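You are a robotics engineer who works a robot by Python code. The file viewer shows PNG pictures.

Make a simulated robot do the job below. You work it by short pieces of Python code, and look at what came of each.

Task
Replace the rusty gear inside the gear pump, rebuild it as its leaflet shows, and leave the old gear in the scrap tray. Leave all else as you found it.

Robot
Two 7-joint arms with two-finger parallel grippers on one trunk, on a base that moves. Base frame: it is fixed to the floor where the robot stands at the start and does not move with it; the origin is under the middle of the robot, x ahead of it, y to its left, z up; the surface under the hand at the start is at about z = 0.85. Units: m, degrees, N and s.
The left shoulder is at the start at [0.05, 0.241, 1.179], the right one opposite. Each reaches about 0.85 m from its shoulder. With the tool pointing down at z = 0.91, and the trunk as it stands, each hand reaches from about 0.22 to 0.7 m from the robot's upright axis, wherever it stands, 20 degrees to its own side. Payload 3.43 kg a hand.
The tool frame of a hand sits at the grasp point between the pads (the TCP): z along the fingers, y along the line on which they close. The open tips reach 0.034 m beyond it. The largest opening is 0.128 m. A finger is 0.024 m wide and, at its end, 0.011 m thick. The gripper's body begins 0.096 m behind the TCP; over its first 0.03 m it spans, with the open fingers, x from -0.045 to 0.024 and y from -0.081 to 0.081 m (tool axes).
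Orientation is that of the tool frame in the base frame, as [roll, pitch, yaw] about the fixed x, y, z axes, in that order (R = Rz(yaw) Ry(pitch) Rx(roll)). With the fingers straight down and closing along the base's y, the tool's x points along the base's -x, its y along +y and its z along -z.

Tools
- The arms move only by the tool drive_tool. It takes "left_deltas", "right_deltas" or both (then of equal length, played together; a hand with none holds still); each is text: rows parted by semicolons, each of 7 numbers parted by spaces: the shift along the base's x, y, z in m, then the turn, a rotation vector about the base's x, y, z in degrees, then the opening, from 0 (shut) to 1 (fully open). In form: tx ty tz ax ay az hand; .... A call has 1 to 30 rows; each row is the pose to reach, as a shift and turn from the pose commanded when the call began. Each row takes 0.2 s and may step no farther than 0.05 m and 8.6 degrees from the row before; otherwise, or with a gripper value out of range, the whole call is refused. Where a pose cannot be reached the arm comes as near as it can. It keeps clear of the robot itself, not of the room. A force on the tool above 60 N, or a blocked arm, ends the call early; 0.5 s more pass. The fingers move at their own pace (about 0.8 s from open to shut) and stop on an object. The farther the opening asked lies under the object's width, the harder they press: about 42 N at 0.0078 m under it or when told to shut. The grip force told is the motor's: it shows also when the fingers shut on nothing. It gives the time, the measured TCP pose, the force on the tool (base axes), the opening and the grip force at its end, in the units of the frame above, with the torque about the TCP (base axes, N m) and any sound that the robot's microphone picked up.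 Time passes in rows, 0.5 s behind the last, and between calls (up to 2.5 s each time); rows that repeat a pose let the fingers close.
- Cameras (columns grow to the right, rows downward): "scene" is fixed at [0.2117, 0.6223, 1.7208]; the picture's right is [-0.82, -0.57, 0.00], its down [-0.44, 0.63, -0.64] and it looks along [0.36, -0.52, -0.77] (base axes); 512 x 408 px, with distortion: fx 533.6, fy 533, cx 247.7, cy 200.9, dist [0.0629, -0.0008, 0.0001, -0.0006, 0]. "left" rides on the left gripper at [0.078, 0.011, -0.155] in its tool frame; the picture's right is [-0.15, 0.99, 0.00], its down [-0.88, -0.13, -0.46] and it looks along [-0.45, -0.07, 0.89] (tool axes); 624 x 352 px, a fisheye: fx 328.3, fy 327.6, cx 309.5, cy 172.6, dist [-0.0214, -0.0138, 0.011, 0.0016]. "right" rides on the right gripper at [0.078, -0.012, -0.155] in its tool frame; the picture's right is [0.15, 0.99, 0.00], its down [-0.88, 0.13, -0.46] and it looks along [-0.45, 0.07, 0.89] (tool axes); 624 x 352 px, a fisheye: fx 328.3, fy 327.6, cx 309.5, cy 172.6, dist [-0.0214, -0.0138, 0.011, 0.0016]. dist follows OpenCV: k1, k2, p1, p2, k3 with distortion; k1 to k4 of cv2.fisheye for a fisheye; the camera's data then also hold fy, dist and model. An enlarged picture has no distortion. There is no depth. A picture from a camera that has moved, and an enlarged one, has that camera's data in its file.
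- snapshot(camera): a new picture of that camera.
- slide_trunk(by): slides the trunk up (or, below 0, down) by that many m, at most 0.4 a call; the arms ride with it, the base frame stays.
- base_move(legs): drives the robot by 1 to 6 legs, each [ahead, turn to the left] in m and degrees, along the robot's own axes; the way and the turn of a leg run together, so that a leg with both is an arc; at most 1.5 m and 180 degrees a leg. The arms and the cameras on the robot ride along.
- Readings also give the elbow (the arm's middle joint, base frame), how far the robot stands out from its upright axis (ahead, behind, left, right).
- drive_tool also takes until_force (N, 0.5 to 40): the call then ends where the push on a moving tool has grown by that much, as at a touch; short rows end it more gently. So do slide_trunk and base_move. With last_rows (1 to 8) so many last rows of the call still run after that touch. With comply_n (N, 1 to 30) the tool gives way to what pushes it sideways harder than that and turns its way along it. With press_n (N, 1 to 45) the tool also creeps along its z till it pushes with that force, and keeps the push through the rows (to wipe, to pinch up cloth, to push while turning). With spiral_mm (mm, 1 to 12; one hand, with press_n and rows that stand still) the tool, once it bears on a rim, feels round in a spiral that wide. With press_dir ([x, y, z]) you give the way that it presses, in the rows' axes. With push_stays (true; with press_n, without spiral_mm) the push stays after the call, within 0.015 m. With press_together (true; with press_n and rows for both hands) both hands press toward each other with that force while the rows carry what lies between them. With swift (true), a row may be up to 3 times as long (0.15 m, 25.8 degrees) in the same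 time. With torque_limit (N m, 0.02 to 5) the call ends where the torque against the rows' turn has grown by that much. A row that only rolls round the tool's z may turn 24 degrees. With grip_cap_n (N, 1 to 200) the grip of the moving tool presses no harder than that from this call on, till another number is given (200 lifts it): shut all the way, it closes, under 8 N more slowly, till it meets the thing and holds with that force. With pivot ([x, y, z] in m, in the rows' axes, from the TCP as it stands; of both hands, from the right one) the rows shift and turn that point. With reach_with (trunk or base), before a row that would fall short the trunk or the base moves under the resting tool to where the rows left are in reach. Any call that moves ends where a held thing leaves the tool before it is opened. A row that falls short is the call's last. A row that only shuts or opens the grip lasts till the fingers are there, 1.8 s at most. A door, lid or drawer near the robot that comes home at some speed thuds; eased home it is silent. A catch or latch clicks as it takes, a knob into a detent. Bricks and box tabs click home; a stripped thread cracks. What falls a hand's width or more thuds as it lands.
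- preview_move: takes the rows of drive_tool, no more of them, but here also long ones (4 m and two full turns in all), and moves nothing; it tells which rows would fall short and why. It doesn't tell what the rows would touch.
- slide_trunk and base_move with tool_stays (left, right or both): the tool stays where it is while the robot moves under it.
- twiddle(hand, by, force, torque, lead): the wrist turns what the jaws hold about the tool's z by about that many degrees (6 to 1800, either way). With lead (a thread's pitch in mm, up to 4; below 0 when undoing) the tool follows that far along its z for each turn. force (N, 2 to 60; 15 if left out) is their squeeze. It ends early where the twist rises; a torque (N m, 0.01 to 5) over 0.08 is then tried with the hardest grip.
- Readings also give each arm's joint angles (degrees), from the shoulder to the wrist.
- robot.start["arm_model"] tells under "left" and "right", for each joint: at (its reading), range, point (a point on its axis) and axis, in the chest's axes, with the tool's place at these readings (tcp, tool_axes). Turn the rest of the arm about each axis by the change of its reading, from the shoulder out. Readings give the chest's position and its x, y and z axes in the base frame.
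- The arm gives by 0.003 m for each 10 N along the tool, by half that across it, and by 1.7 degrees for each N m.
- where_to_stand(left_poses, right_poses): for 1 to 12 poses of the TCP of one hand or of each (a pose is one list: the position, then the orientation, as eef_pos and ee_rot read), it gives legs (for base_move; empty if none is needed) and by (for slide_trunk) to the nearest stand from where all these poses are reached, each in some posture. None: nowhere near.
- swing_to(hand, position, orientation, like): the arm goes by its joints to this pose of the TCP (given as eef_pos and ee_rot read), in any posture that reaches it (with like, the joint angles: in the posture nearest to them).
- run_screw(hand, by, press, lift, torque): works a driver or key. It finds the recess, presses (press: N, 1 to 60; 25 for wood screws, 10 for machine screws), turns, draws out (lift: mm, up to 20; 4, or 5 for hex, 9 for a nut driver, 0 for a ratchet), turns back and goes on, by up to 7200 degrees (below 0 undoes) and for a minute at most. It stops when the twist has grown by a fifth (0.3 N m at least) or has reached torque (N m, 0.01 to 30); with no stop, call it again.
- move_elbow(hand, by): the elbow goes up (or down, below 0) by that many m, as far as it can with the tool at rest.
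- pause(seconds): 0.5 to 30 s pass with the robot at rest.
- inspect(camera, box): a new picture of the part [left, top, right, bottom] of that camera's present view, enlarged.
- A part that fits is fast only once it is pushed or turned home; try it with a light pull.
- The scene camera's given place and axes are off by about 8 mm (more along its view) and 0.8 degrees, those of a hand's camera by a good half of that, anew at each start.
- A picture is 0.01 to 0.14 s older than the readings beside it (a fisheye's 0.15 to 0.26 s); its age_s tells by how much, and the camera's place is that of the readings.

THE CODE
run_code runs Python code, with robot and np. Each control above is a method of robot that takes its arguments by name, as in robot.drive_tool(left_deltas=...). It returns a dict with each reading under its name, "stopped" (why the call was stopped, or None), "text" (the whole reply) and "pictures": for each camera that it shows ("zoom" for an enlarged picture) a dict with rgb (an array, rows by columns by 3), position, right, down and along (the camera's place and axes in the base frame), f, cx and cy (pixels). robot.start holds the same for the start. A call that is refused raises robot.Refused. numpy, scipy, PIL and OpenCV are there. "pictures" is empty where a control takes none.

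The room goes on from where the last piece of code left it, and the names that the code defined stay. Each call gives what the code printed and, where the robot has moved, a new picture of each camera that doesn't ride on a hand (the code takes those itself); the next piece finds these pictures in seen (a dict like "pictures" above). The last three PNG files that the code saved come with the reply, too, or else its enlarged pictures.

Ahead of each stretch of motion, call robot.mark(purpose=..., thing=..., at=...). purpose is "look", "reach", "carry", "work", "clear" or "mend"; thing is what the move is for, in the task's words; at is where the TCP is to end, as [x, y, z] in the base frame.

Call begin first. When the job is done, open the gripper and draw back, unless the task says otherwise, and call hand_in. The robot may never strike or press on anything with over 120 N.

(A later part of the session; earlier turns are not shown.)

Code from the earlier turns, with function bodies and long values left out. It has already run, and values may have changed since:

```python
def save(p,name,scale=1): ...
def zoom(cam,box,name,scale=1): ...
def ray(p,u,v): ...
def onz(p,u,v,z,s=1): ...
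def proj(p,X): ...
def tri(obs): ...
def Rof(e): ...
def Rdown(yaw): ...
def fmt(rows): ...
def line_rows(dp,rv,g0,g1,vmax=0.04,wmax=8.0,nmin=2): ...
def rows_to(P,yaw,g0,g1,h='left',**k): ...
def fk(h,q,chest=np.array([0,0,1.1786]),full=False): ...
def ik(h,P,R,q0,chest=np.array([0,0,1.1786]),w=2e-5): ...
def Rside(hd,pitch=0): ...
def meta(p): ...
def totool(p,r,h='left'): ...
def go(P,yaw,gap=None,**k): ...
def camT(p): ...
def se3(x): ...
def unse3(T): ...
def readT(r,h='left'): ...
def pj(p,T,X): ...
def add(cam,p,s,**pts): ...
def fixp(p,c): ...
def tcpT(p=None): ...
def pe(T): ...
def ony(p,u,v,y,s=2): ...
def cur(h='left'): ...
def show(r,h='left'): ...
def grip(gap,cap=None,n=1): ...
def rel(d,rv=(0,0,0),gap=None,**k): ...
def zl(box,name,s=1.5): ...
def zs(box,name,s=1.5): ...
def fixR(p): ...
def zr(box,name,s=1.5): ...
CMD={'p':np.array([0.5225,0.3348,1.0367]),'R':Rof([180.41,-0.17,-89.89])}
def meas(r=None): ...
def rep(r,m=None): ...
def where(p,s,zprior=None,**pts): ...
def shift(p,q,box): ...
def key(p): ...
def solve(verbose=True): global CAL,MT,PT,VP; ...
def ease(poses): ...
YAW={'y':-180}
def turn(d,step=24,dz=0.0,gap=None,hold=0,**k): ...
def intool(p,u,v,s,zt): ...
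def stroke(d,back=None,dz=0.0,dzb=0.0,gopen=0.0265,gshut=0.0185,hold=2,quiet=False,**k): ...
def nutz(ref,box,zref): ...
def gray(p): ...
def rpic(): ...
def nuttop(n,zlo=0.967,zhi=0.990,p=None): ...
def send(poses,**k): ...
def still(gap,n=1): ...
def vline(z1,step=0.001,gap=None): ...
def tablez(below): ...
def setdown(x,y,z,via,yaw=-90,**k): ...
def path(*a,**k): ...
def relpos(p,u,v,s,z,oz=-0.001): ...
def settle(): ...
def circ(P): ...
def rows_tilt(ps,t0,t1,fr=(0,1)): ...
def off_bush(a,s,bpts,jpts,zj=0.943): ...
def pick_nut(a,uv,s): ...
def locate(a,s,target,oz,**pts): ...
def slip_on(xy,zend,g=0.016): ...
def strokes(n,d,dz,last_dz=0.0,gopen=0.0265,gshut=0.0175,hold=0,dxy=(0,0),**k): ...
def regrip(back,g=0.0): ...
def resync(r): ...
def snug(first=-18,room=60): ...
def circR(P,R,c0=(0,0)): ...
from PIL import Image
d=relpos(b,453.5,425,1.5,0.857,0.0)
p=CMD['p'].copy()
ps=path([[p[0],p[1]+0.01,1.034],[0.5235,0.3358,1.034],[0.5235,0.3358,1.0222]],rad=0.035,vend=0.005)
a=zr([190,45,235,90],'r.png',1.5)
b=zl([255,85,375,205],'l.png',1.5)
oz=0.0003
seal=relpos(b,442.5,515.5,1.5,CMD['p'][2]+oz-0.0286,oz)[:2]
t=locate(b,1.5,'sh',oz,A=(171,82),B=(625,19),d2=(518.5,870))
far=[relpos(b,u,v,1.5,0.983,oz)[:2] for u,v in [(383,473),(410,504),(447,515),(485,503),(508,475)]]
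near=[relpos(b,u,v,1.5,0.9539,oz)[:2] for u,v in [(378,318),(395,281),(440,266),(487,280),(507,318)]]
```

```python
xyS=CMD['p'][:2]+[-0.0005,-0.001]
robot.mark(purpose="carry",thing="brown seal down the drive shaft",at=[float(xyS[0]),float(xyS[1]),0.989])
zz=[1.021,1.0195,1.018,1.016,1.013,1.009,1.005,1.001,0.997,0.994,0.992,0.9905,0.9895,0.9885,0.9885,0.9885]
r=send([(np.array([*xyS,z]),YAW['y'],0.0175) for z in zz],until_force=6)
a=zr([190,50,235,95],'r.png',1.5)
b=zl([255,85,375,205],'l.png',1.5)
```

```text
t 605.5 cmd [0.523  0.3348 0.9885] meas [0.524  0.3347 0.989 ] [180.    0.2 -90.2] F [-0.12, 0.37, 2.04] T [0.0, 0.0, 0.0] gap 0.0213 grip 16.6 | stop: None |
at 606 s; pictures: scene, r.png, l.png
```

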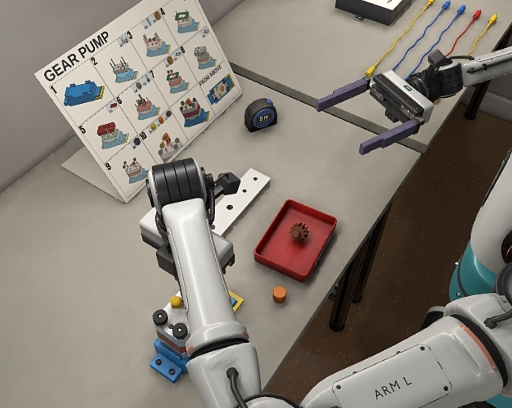

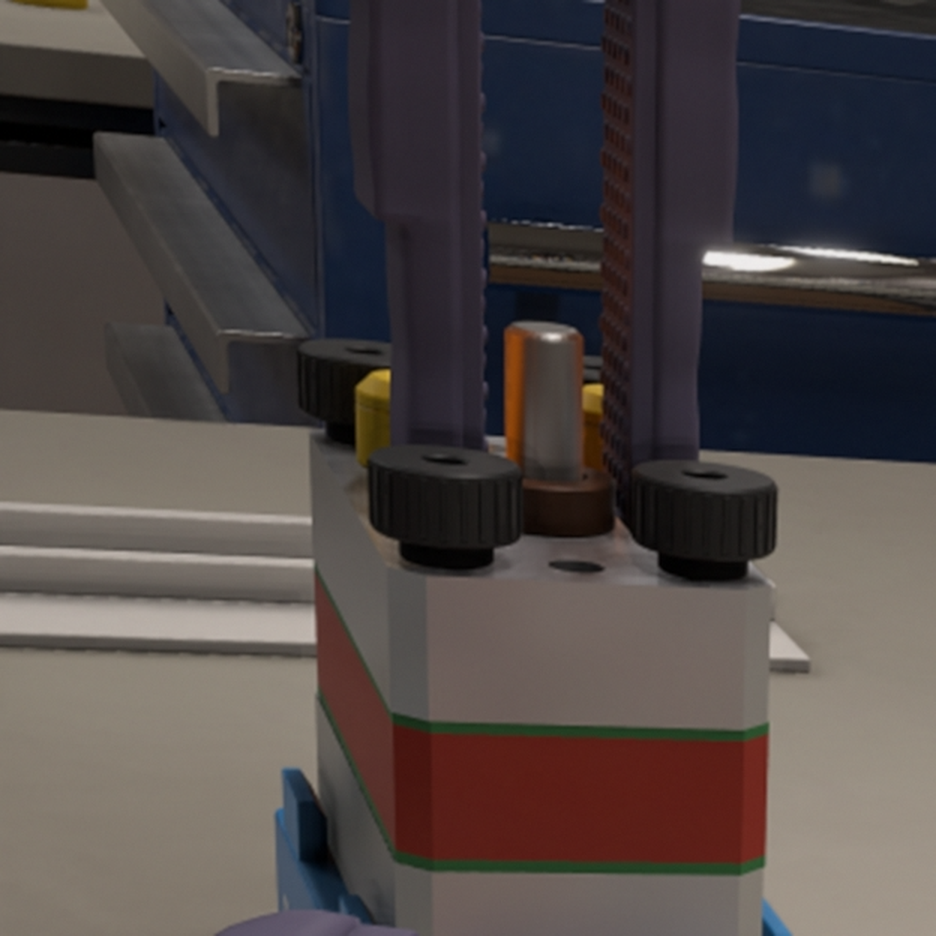

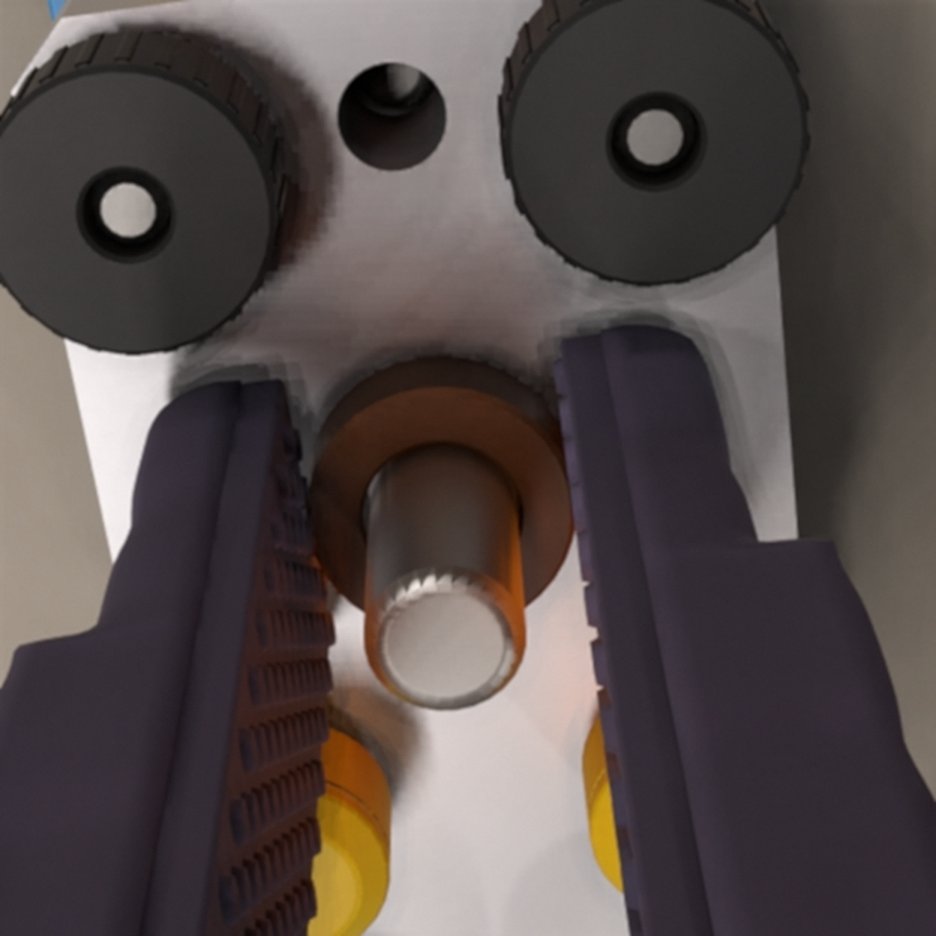

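```python
print('seal bottom front',ony(a,555,535.5,0.3253,1.5),'top front',ony(a,555,483,0.3253,1.5),'nutA hub bottom front',ony(a,703,578,0.298,1.5))
robot.mark(purpose="work",thing="brown seal, press it home",at=[float(xyS[0]),float(xyS[1]),0.987])
r=send([(np.array([*xyS,z]),YAW['y'],0.0175) for z in (0.9877,0.987,0.987,0.987)],until_force=10)
a=zr([190,50,235,95],'r.png',1.5)
```

```text
seal bottom front [0.5239 0.3253 0.9531] top front [0.5239 0.3253 0.9614] nutA hub bottom front [0.5416 0.298  0.9535]
t 606.5 cmd [0.523  0.3348 0.987 ] meas [0.524  0.3347 0.989 ] [180.1   0.2 -90.2] F [-0.31, 0.67, 5.84] T [0.03, 0.04, -0.02] gap 0.0213 grip 16.1 | stop: None |
at 607 s; pictures: scene, r.png
```

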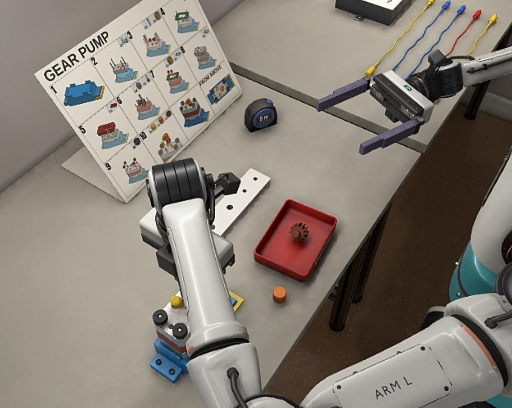

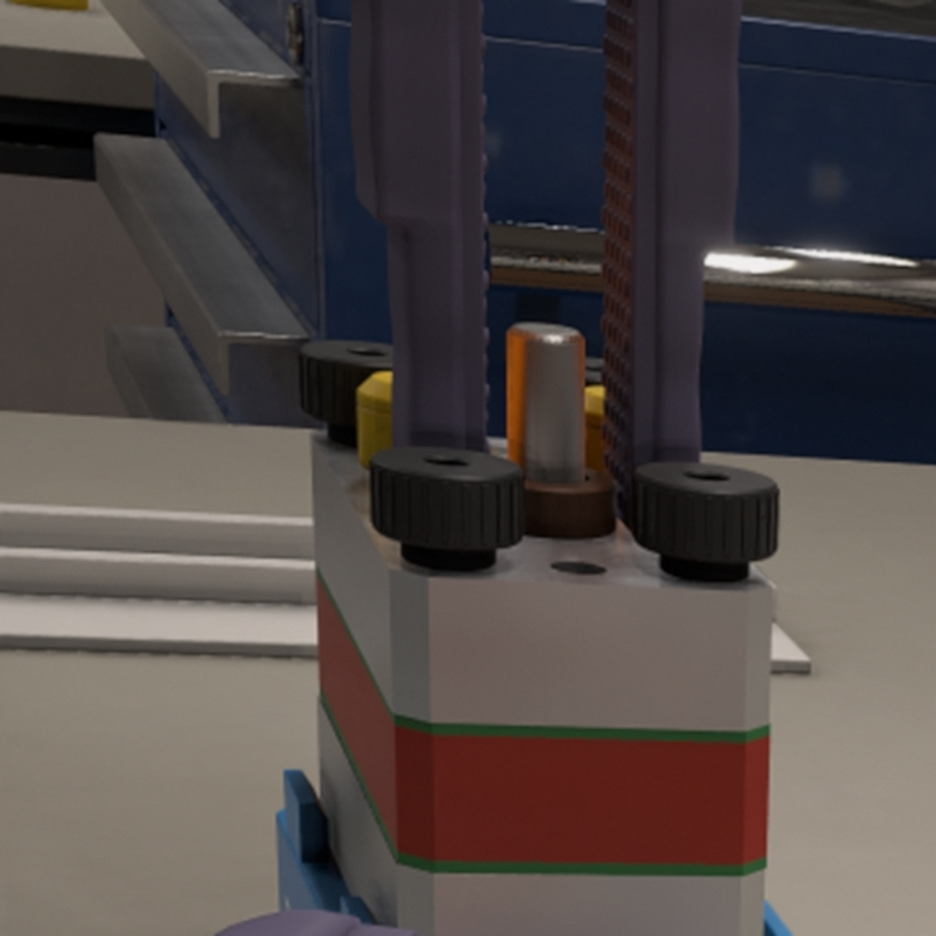

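```python
robot.mark(purpose="clear",thing="brown seal",at=[float(xyS[0]),float(xyS[1]),1.034])
r=send([(np.array([*xyS,0.989]),-90,0.0175),(np.array([*xyS,0.989]),-90,0.029)])
robot.mark(purpose="reach",thing="orange cap",at=[0.44,0.21,0.915])
ps=path([[xyS[0],xyS[1],1.036],[0.45,0.225,1.03],[0.44,0.21,0.915]],gap=0.036,rad=0.02,gfrac=(0.25,0.6))
print(len(ps)); print(np.round([list(q[0])+[q[1]] for q in ps],3))
r=send(ps); settle()
b=zl([255,85,375,205],'l.png',1.5)
```

```text
t 607.4 cmd [0.523  0.3348 0.989 ] meas [0.524  0.3346 0.9889] [180.1   0.2 -90.2] F [-0.5, 0.2, 0.2] T [0.06, 0.0, 0.0] gap 0.0292 grip 0.1 | stop: None | 
11
[[  0.523   0.335   0.997 -90.   ]
 [  0.523   0.335   1.016 -90.   ]
 [  0.513   0.32    1.035 -90.   ]
 [  0.494   0.292   1.034 -90.   ]
 [  0.476   0.264   1.032 -90.   ]
 [  0.458   0.236   1.03  -90.   ]
 [  0.448   0.222   1.005 -90.   ]
 [  0.445   0.217   0.972 -90.   ]
 [  0.442   0.213   0.941 -90.   ]
 [  0.441   0.211   0.923 -90.   ]
 [  0.44    0.21    0.915 -90.   ]]
t 610.0 cmd [0.44  0.21  0.915] meas [0.4405 0.2104 0.9133] [179.9   0.  -90.1] F [-0.1, 0.8, 0.7] T [0.0, 0.04, -0.02] gap 0.0351 grip 0.1 | stop: None | 
t 610.5 cmd [0.44  0.21  0.915] meas [0.4406 0.2103 0.9137] [179.8   0.1 -90.2] F [0.03, -0.16, -0.1] T [0.02, 0.02, 0.01] gap 0.0351 grip 0.1 | stop: None |
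at 611 s; pictures: scene, l.png
```

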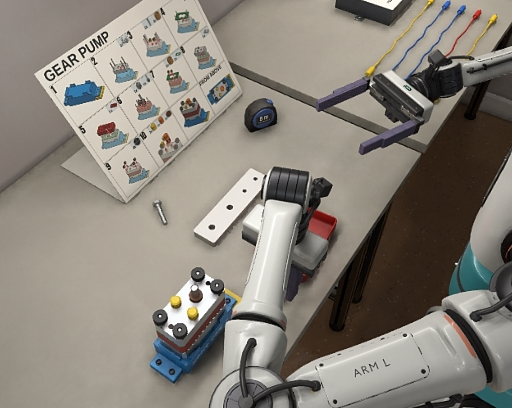

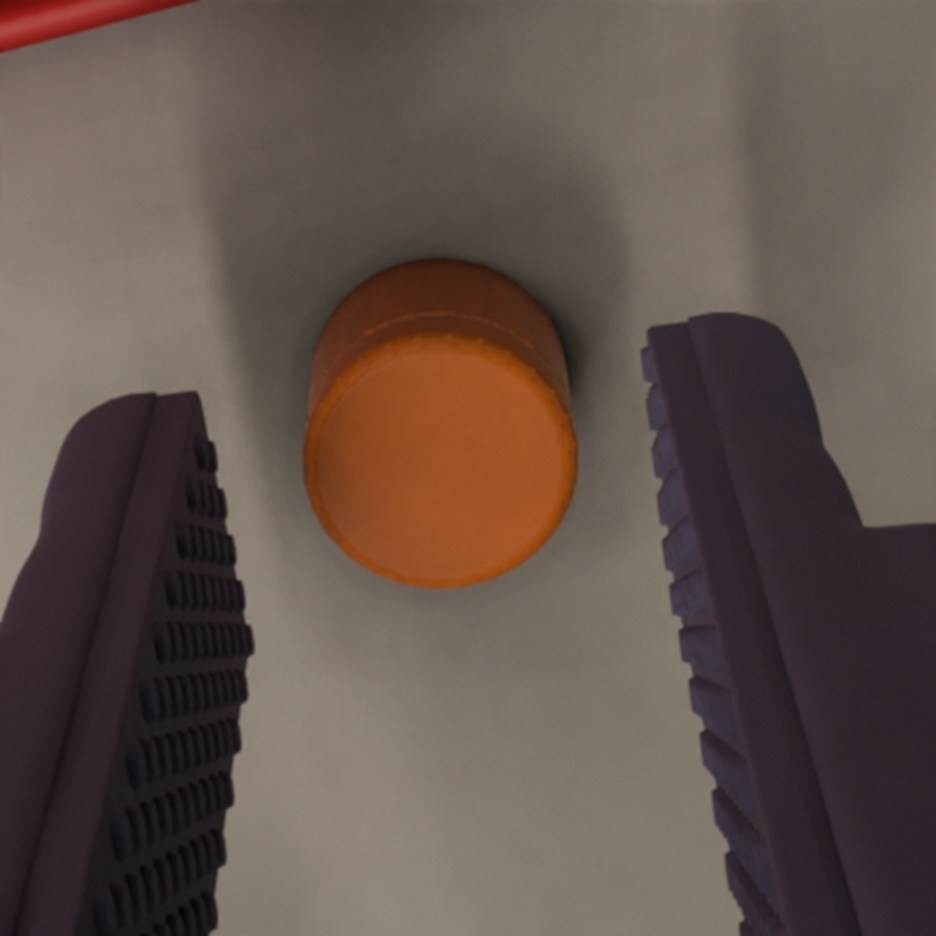

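```python
d=relpos(b,441,462,1.5,0.871,-0.001); print(d)
assert np.linalg.norm(d)<0.004
p=CMD['p']+d; p[2]=0.8888
robot.mark(purpose="reach",thing="orange cap",at=[float(x) for x in p])
r=send(path([p],vend=0.005,acc=0.005)); r=send(still(0.017,1))
zg=meas(r)[2]
b0=zl([255,85,375,205],'l0.png',1.5)
```

```text
[ 0.0002  0.0011 -0.    ]
t 611.8 cmd [0.4402 0.2111 0.8888] meas [0.4406 0.2111 0.8881] [180.    0.1 -90. ] F [0.5, 0.3, 0.5] T [-0.01, -0.01, 0.01] gap 0.0351 grip 0.1 | stop: None | 
t 612.3 cmd [0.4402 0.2111 0.8888] meas [0.4406 0.2111 0.888 ] [180.    0.1 -90. ] F [0.25, 0.18, 0.04] T [-0.02, 0.0, 0.0] gap 0.0233 grip 25.8 | stop: None |
at 612 s; pictures: scene, l0.png
```

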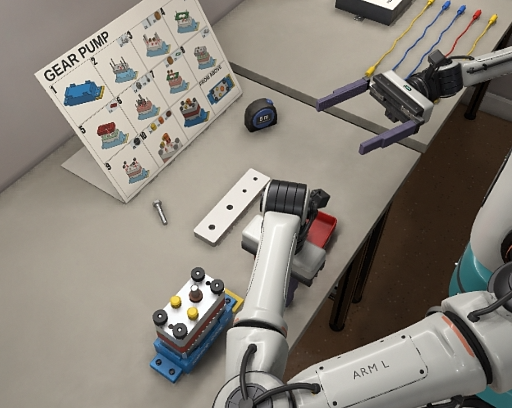

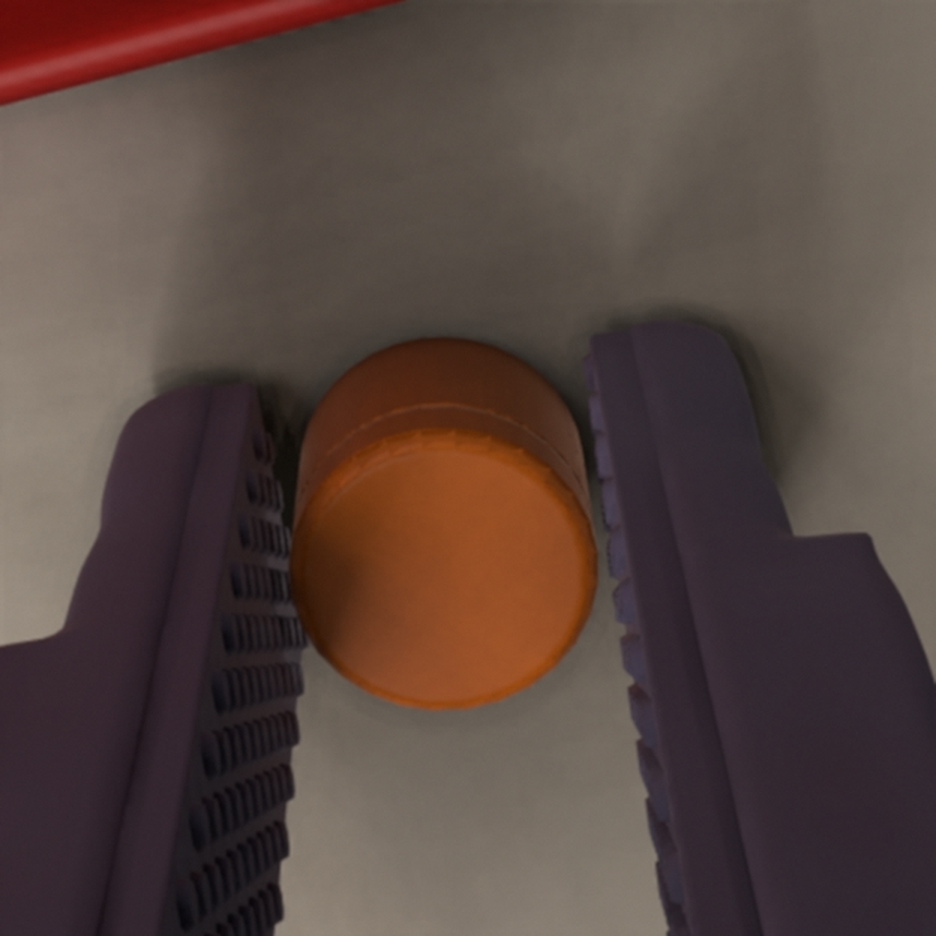

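```python
p=CMD['p'].copy()
robot.mark(purpose="carry",thing="orange cap to the drive shaft",at=[float(xyS[0]),float(xyS[1]),1.0245])
ps=path([[p[0]+0.012,p[1]+0.018,1.037],[xyS[0],xyS[1],1.037],[xyS[0],xyS[1],1.0245]],rad=0.035,vend=0.005)
print(len(ps)); print(np.round([list(q[0])+[q[1]] for q in ps],3))
r=send(ps); settle()
a=zr([190,45,235,90],'r.png',1.5)
b=zl([255,85,375,205],'l.png',1.5)
```

```text
11
[[  0.441   0.212   0.894 -90.   ]
 [  0.442   0.214   0.91  -90.   ]
 [  0.444   0.217   0.939 -90.   ]
 [  0.447   0.221   0.974 -90.   ]
 [  0.45    0.226   1.008 -90.   ]
 [  0.462   0.243   1.034 -90.   ]
 [  0.481   0.272   1.037 -90.   ]
 [  0.5     0.301   1.037 -90.   ]
 [  0.516   0.325   1.037 -90.   ]
 [  0.523   0.335   1.029 -90.   ]
 [  0.523   0.335   1.024 -90.   ]]
t 614.9 cmd [0.523  0.3348 1.0245] meas [0.5232 0.3354 1.024 ] [179.9   0.1 -90.2] F [-0.6, -0.4, 0.2] T [-0.03, 0.0, -0.01] gap 0.0229 grip 33.1 | stop: None | 
t 615.4 cmd [0.523  0.3348 1.0245] meas [0.5231 0.3354 1.024 ] [179.8   0.1 -90.1] F [0.23, 0.21, -0.13] T [0.03, 0.01, 0.02] gap 0.0229 grip 33.2 | stop: None |
at 615 s; pictures: scene, r.png, l.png
```

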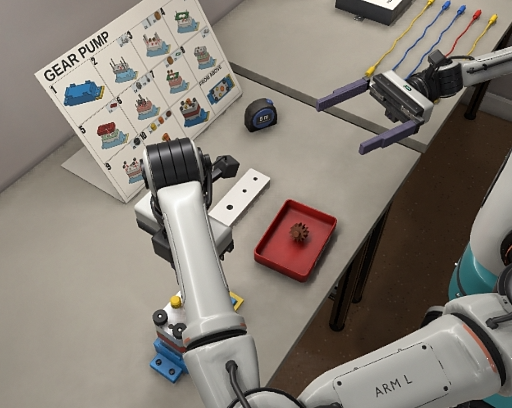

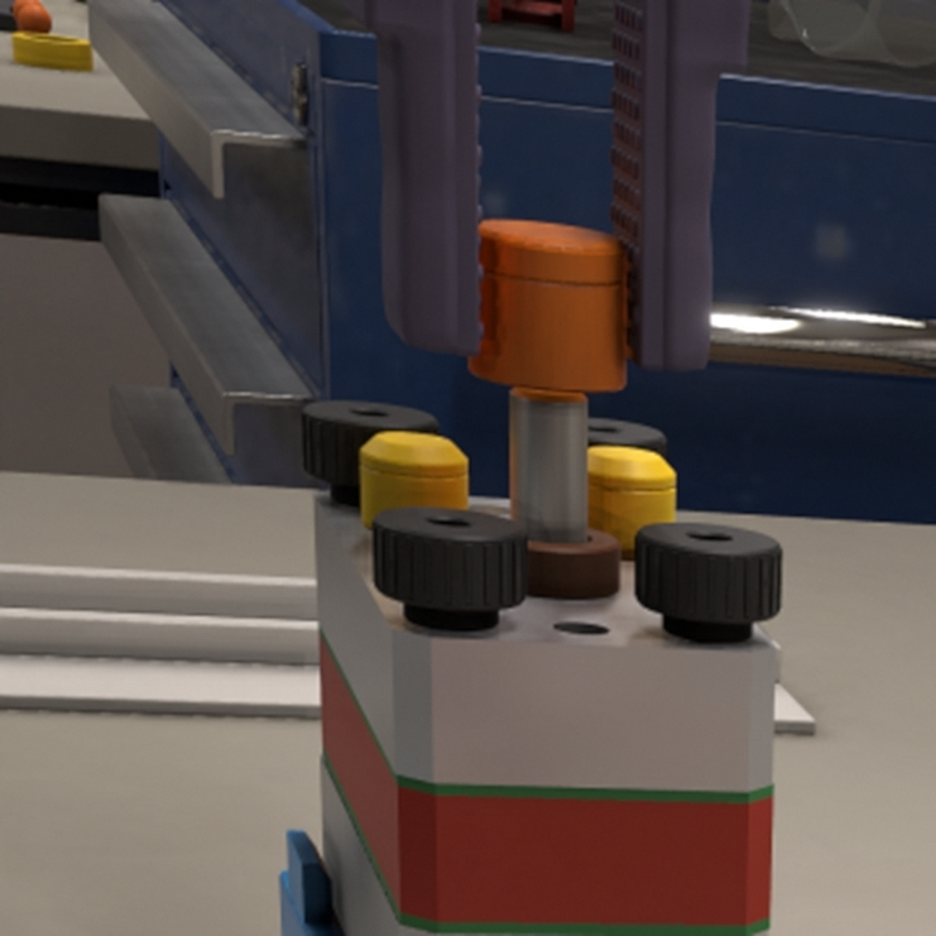

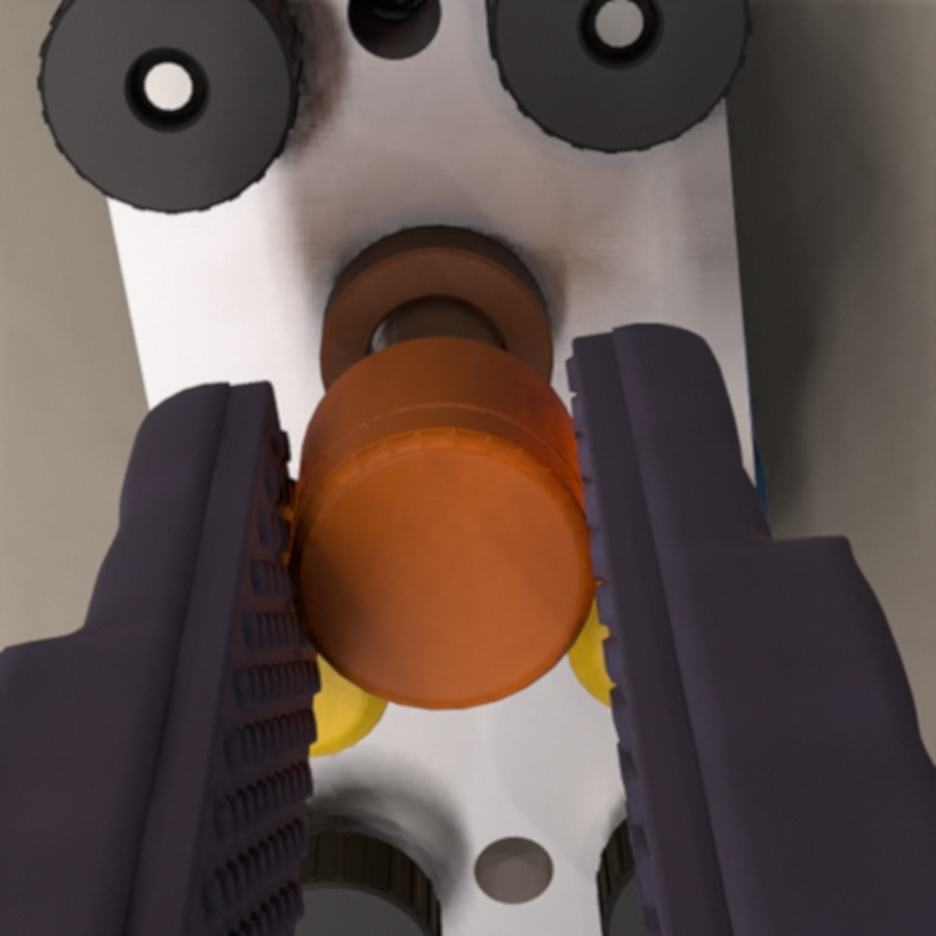

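```python
oz=-0.0004
cap=relpos(b,443.5,568,1.5,CMD['p'][2]+oz-0.017,oz)[:2]
t=locate(b,1.5,'sh',oz,A=(168,86),B=(620,23),d2=(513.5,870))
print('cap',cap,'shaft',t,'diff',t-cap)
cb=[relpos(b,u,v,1.5,CMD['p'][2]+oz-0.038,oz)[:2] for u,v in [(305,435),(340,380),(390,346),(442,336),(500,348),(548,384),(577,430)]]
print('cap bottom',circ(cb)[:2])
sl=[relpos(b,u,v,1.5,0.9615,oz)[:2] for u,v in [(321,355),(345,285),(435,246),(525,285),(553,355)]]
print('seal top',circ(sl)[:2])
```

```text
scale 0.9956 yaw -0.7 res mm [[-0.05, -0.19], [0.05, -0.13], [-0.01, 0.33]]
cap [-0.0001 -0.0008] shaft [ 0.0002 -0.0003] diff [0.0003 0.0005]
cap bottom (array([-0.    , -0.0002]), np.float64(0.011909171524622114))
seal top (array([ 0.0001, -0.0013]), np.float64(0.010864614549363117))
at 615 s; pictures: none, as the robot has not moved
```

```python
xyK=CMD['p'][:2]+[0.0002,0.0]
robot.mark(purpose="carry",thing="orange cap onto the drive shaft",at=[float(xyK[0]),float(xyK[1]),1.0065])
zz=[1.023,1.0215,1.020,1.018,1.015,1.012,1.0095,1.008,1.007,1.0065,1.0065,1.0065]
r=send([(np.array([*xyK,z]),YAW['y'],0.017) for z in zz],until_force=7)
print(r['text'][-400:])
a=zr([190,45,235,90],'r.png',1.5)
```

```text
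t 617.7 cmd None meas [0.523  0.3345 1.0112] [179.9   0.  -90.1] F [0.9, 0.5, -0.1] T [0.02, 0.0, 0.0] gap 0.0229 grip 33.2 | stop: stopped in row 9 (left hand): the force on the tool changed by as much as was asked; the commanded pose now lies on the row's line, as far along as the tool got | stopped in row 9 (left hand): the force on the tool changed by as much as was asked; the commanded pose now lies on the row's line, as far along as the tool got
ravel left (down, up): [-0.371, 0.03]
robot x, y, heading: [0.0718, -0.0006, 0.1]
stands out: [0.518, 0.28, 0.572, 0.594]
chest position: [0.07, -0.0001, 1.1986]
chest axes: [[1.0, 0.0, 0.0003], [0.0, 1.0, -0.0002], [-0.0003, 0.0002, 1.0]]
stopped in row 9 (left hand): the force on the tool changed by as much as was asked; the commanded pose now lies on the row's line, as far along as the tool got
at 618 s; pictures: scene, r.png
```

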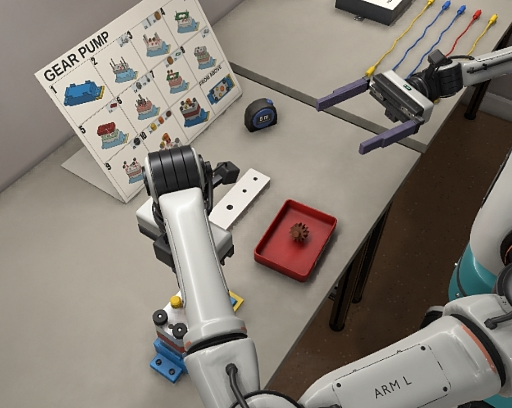

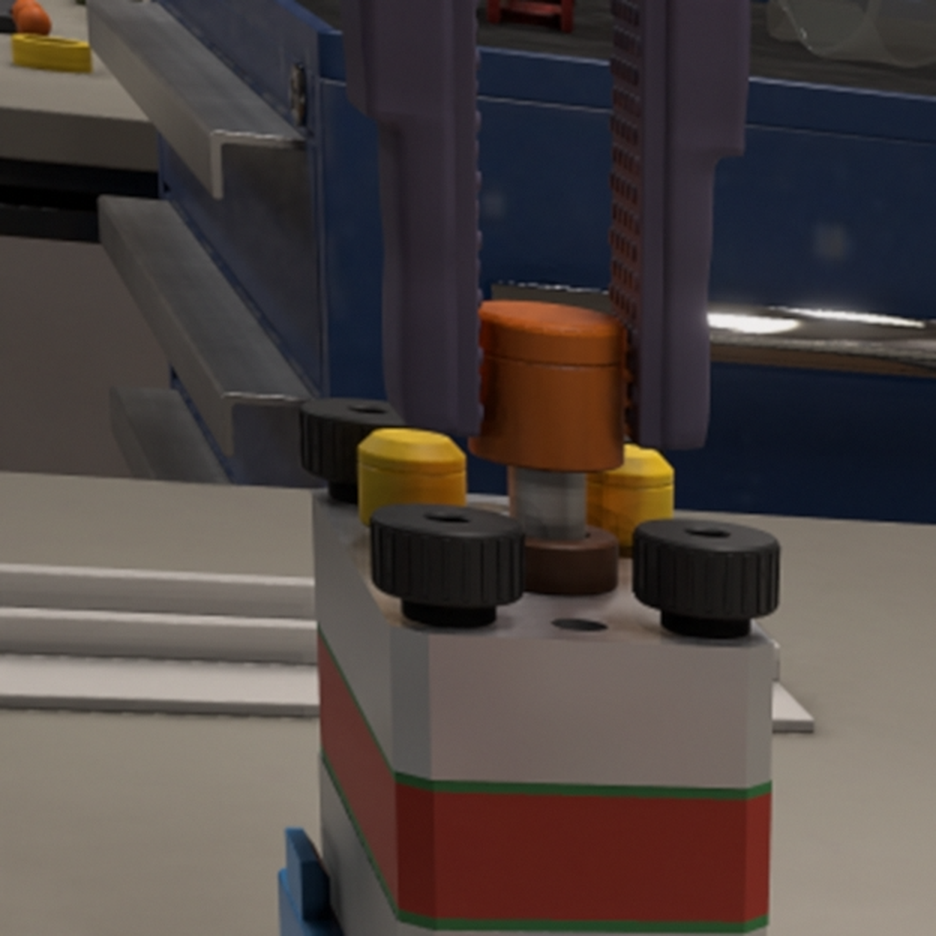

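```python
CMD['p']=np.array([*xyK,1.0115])
robot.mark(purpose="work",thing="orange cap, press it home",at=[float(xyK[0]),float(xyK[1]),1.0065])
zz=[1.010,1.0085,1.007,1.0055,1.004,1.0025,1.001,1.001,1.001]
r=send([(np.array([*xyK,z]),YAW['y'],0.017) for z in zz],until_force=28)
print(r['text'])
a=zr([190,45,235,90],'r.png',1.5)
```

```text
t 619.7 cmd [0.5232 0.3348 1.001 ] meas [0.5229 0.3351 1.0055] [180.1   0.2 -90.1] F [-1.06, 1.2, 11.55] T [0.02, 0.07, -0.01] gap 0.0229 grip 33.8 | stop: None | heard: snap
clock: 619.7
left_eef_pos: [0.5233, 0.3351, 1.0051]
left_ee_rot: [-179.9, 0.2, -90.1]
left_wrist_force: [-1.4, 1.3, 10.3]
left_mean force: [-1.06, 1.2, 11.55]
left_wrist_torque: [0.02, 0.07, -0.01]
left_finger_gap: 0.0229
left_grip_force: 33.8
left_joint angles: [81.1, 61.5, -70.8, 101.7, -92.0, 101.9, -50.9]
left_elbow: [0.2822, 0.5065, 1.1798]
right_eef_pos: [0.4904, -0.1211, 1.0007]
right_ee_rot: [-167.8, -89.8, 52.9]
right_wrist_force: [-0.3, -0.3, -0.4]
right_mean force: [0.1, 0.04, -0.01]
right_wrist_torque: [0.0, -0.01, 0.0]
right_finger_gap: 0.1281
right_grip_force: 0.1
right_joint angles: [16.5, 67.8, -46.0, 117.9, -4.1, 24.8, -120.9]
right_elbow: [0.1699, -0.5188, 1.0753]
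left joints allow a turn about the tool's z of: [120.0, -220.0]
trunk travel left (down, up): [-0.371, 0.03]
robot x, y, heading: [0.0718, -0.0006, 0.1]
stands out: [0.518, 0.28, 0.572, 0.594]
chest position: [0.0686, -0.0001, 1.1996]
chest axes: [[1.0, 0.0, 0.001], [0.0, 1.0, 0.0005], [-0.001, -0.0005, 1.0]]
heard: snap
at 620 s; pictures: scene, r.png
```

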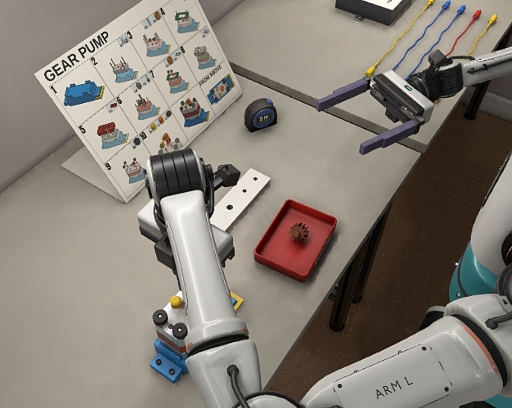

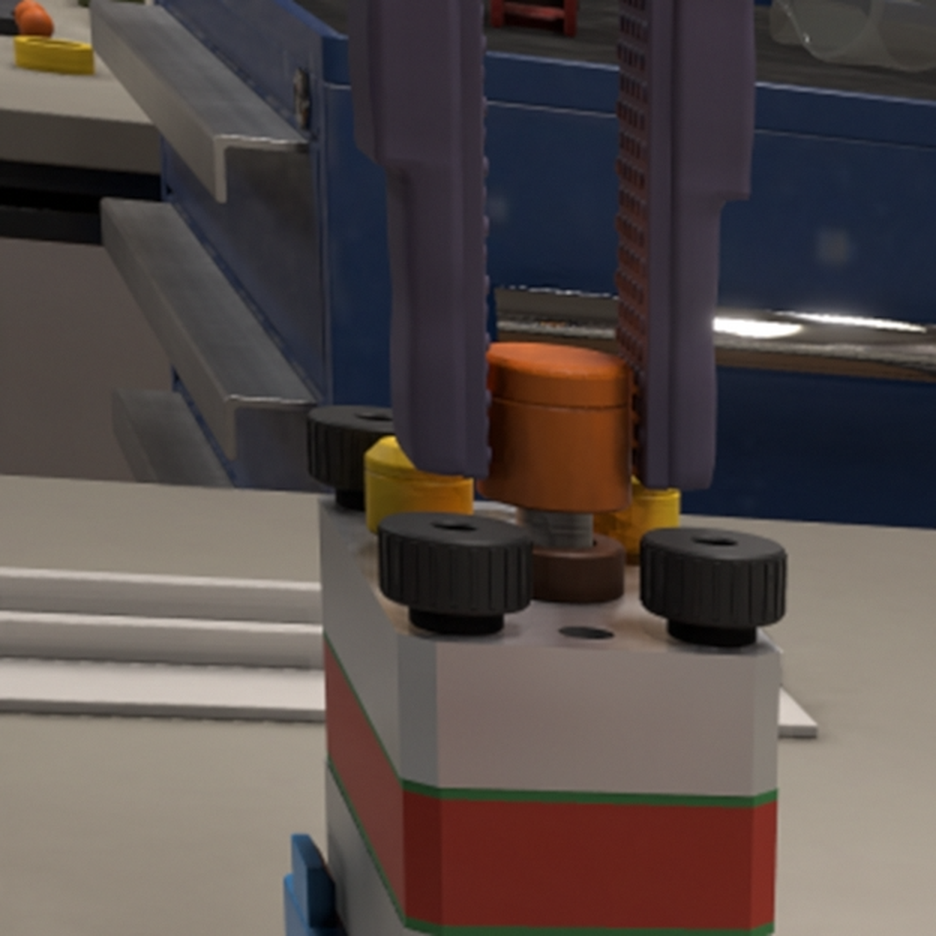

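```python
robot.mark(purpose="work",thing="orange cap, light pull to check it",at=[float(xyK[0]),float(xyK[1]),1.0064])
r=send([(np.array([*xyK,z]),YAW['y'],0.017) for z in (1.0035,1.0055,1.0064,1.0064,1.0064)])
a=zr([190,45,235,90],'r.png',1.5)
```

```text
t 620.8 cmd [0.5232 0.3348 1.0064] meas [0.5236 0.3353 1.0055] [180.    0.1 -90.1] F [0.15, -0.19, 1.94] T [-0.01, -0.04, -0.01] gap 0.0229 grip 33.4 | stop: None |
at 621 s; pictures: scene, r.png
```

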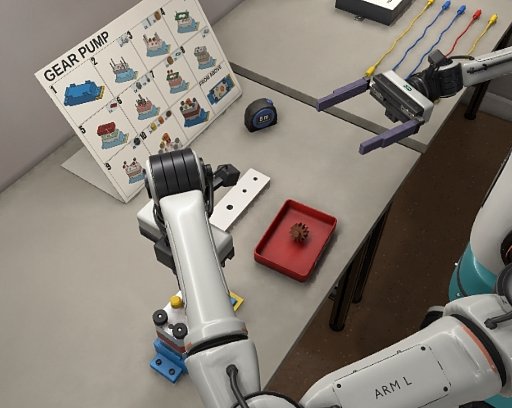

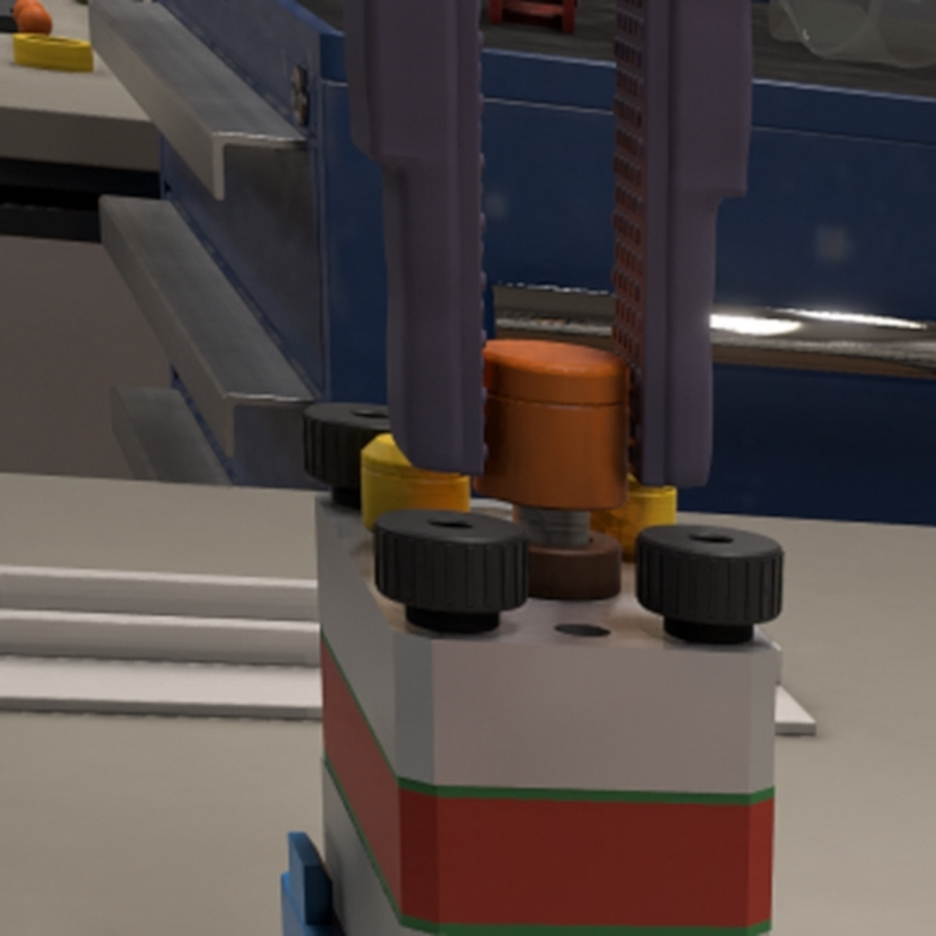

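```python
r=send([(np.array([*xyK,z]),YAW['y'],0.017) for z in (1.0072,1.0079,1.0084,1.0084,1.0084)],until_force=5)
a=zr([190,45,235,90],'r.png',1.5)
```

```text
t 622.2 cmd [0.5232 0.3348 1.0084] meas [0.5238 0.3355 1.0058] [179.9   0.1 -90.1] F [0.08, 0.06, -1.97] T [-0.01, 0.02, -0.03] gap 0.0229 grip 33.4 | stop: None |
at 622 s; pictures: scene, r.png
```

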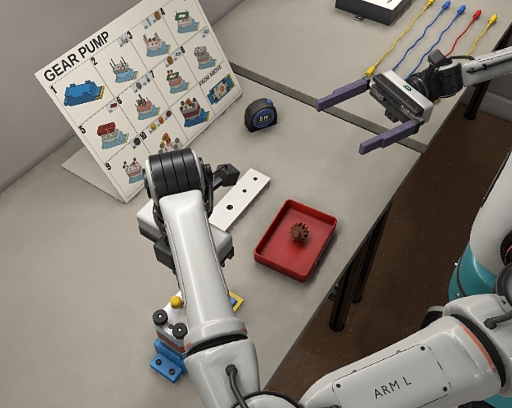

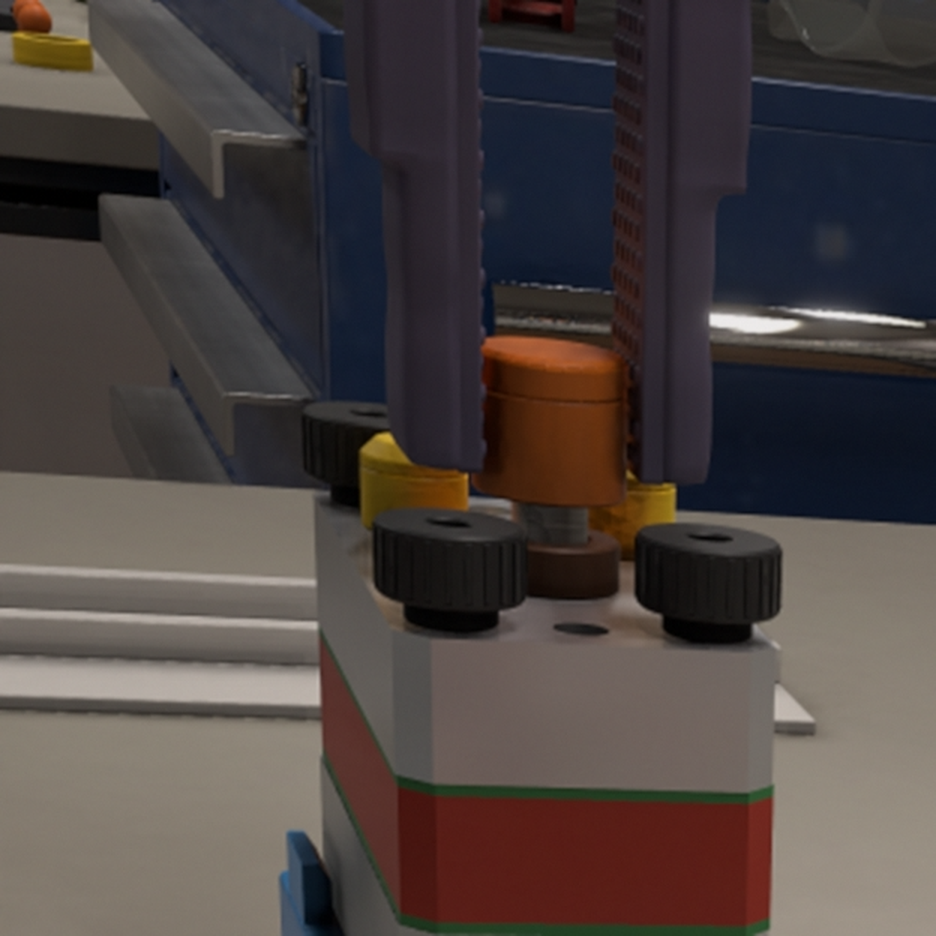

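```python
robot.mark(purpose="clear",thing="orange cap and pump",at=[0.42,0.23,1.10])
r=send([(np.array([*xyK,1.0072]),-90,0.038)])
ps=path([[xyK[0],xyK[1],1.075],[0.42,0.23,1.10]],gap=0.128,rad=0.03,gfrac=(0.25,0.95))
r=send(ps)
a=zr([190,45,235,90],'r.png',1.5)
s=robot.snapshot(camera='left'); save(s['pictures']['left'],'l.png',2)
zs([130,250,260,390],'s.png',1.5)
```

```text
t 622.8 cmd [0.5232 0.3348 1.0072] meas [0.5235 0.3348 1.0071] [179.9   0.  -90.1] F [-0.2, -0.2, -0.2] T [0.0, 0.0, -0.01] gap 0.0379 grip 0.2 | stop: None | 
t 625.0 cmd [0.42 0.23 1.1 ] meas [0.4199 0.2303 1.0991] [180.    0.1 -90. ] F [-0.4, 0.5, 0.7] T [-0.01, -0.01, 0.0] gap 0.128 grip 0.0 | stop: None |
at 625 s; pictures: scene, r.png, l.png, s.png
```

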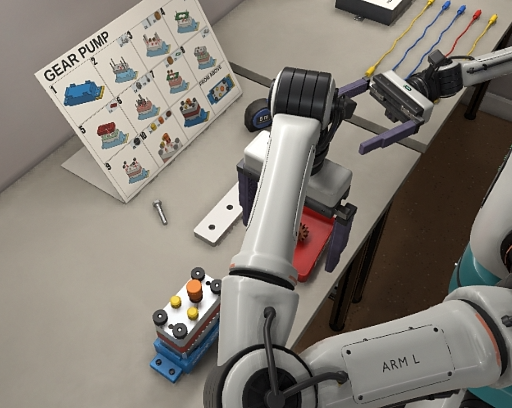

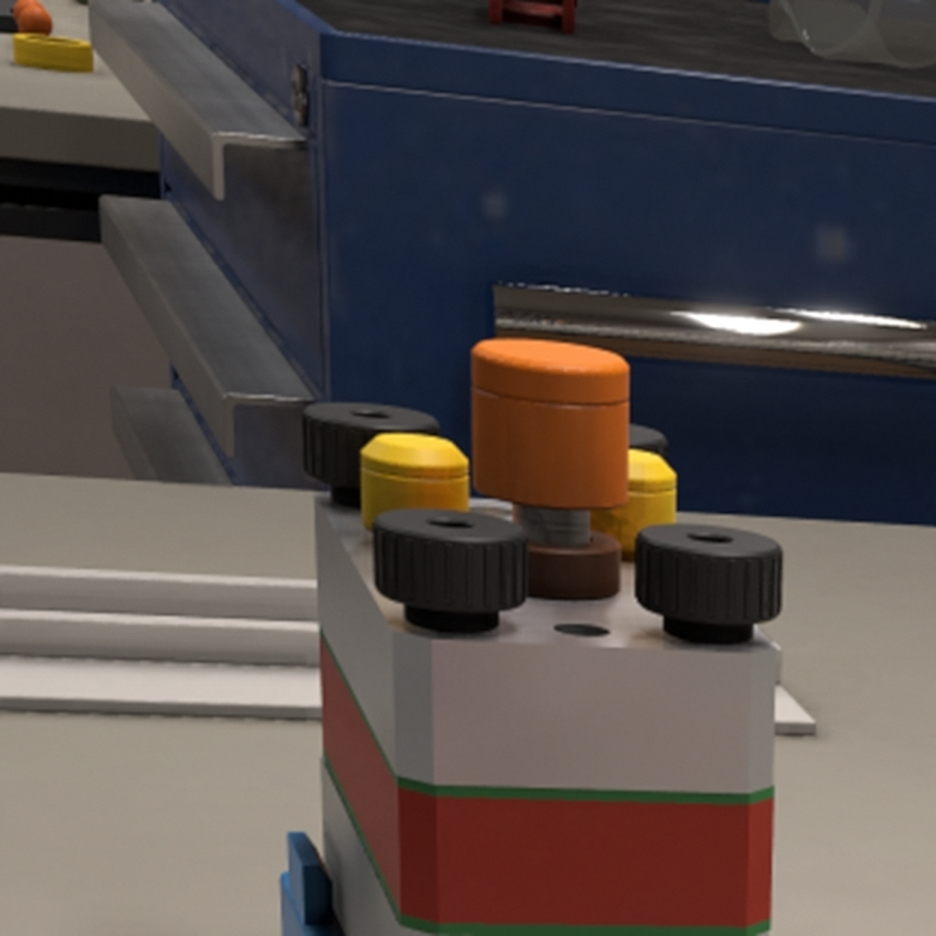

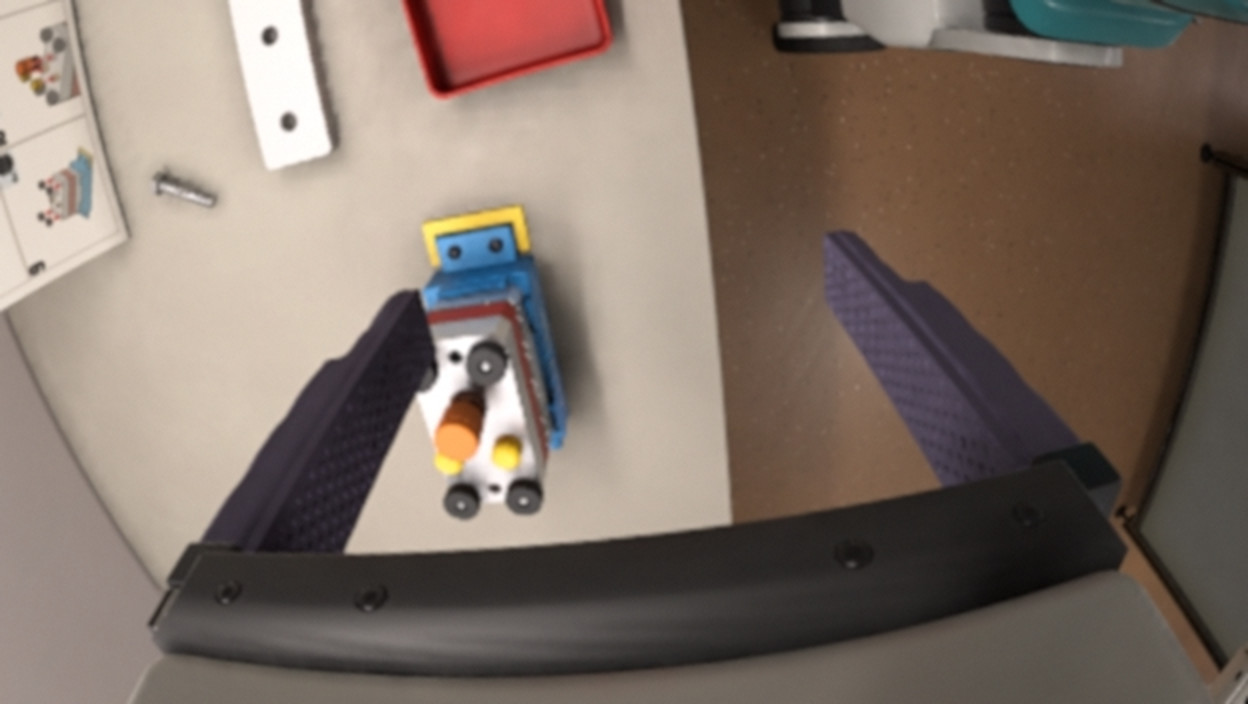

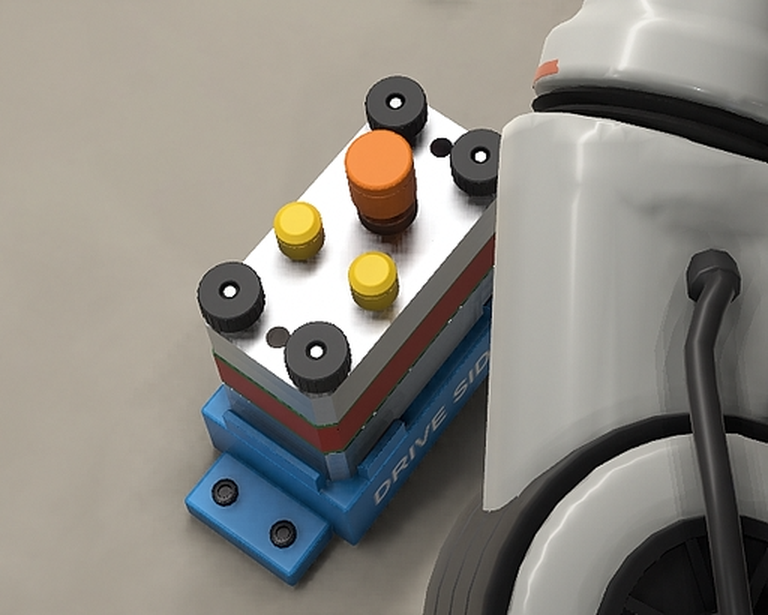

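```python
print('cap top',ony(a,551,351,0.336,1.5),'bottom front',ony(a,553,507.5,0.324,1.5))
s0=robot.start['pictures']['scene']['rgb']; s1=robot.snapshot(camera='scene')['pictures']['scene']['rgb']
Image.fromarray(np.hstack([s0,s1])).resize((1792,714),Image.LANCZOS).save('cmp.png')
zs([30,0,250,210],'leaf.png',2)
zs([245,185,350,295],'tray.png',1)
```

```text
cap top [0.5244 0.336  0.9893] bottom front [0.5225 0.324  0.9675]
at 625 s; pictures: cmp.png, leaf.png, tray.png
```

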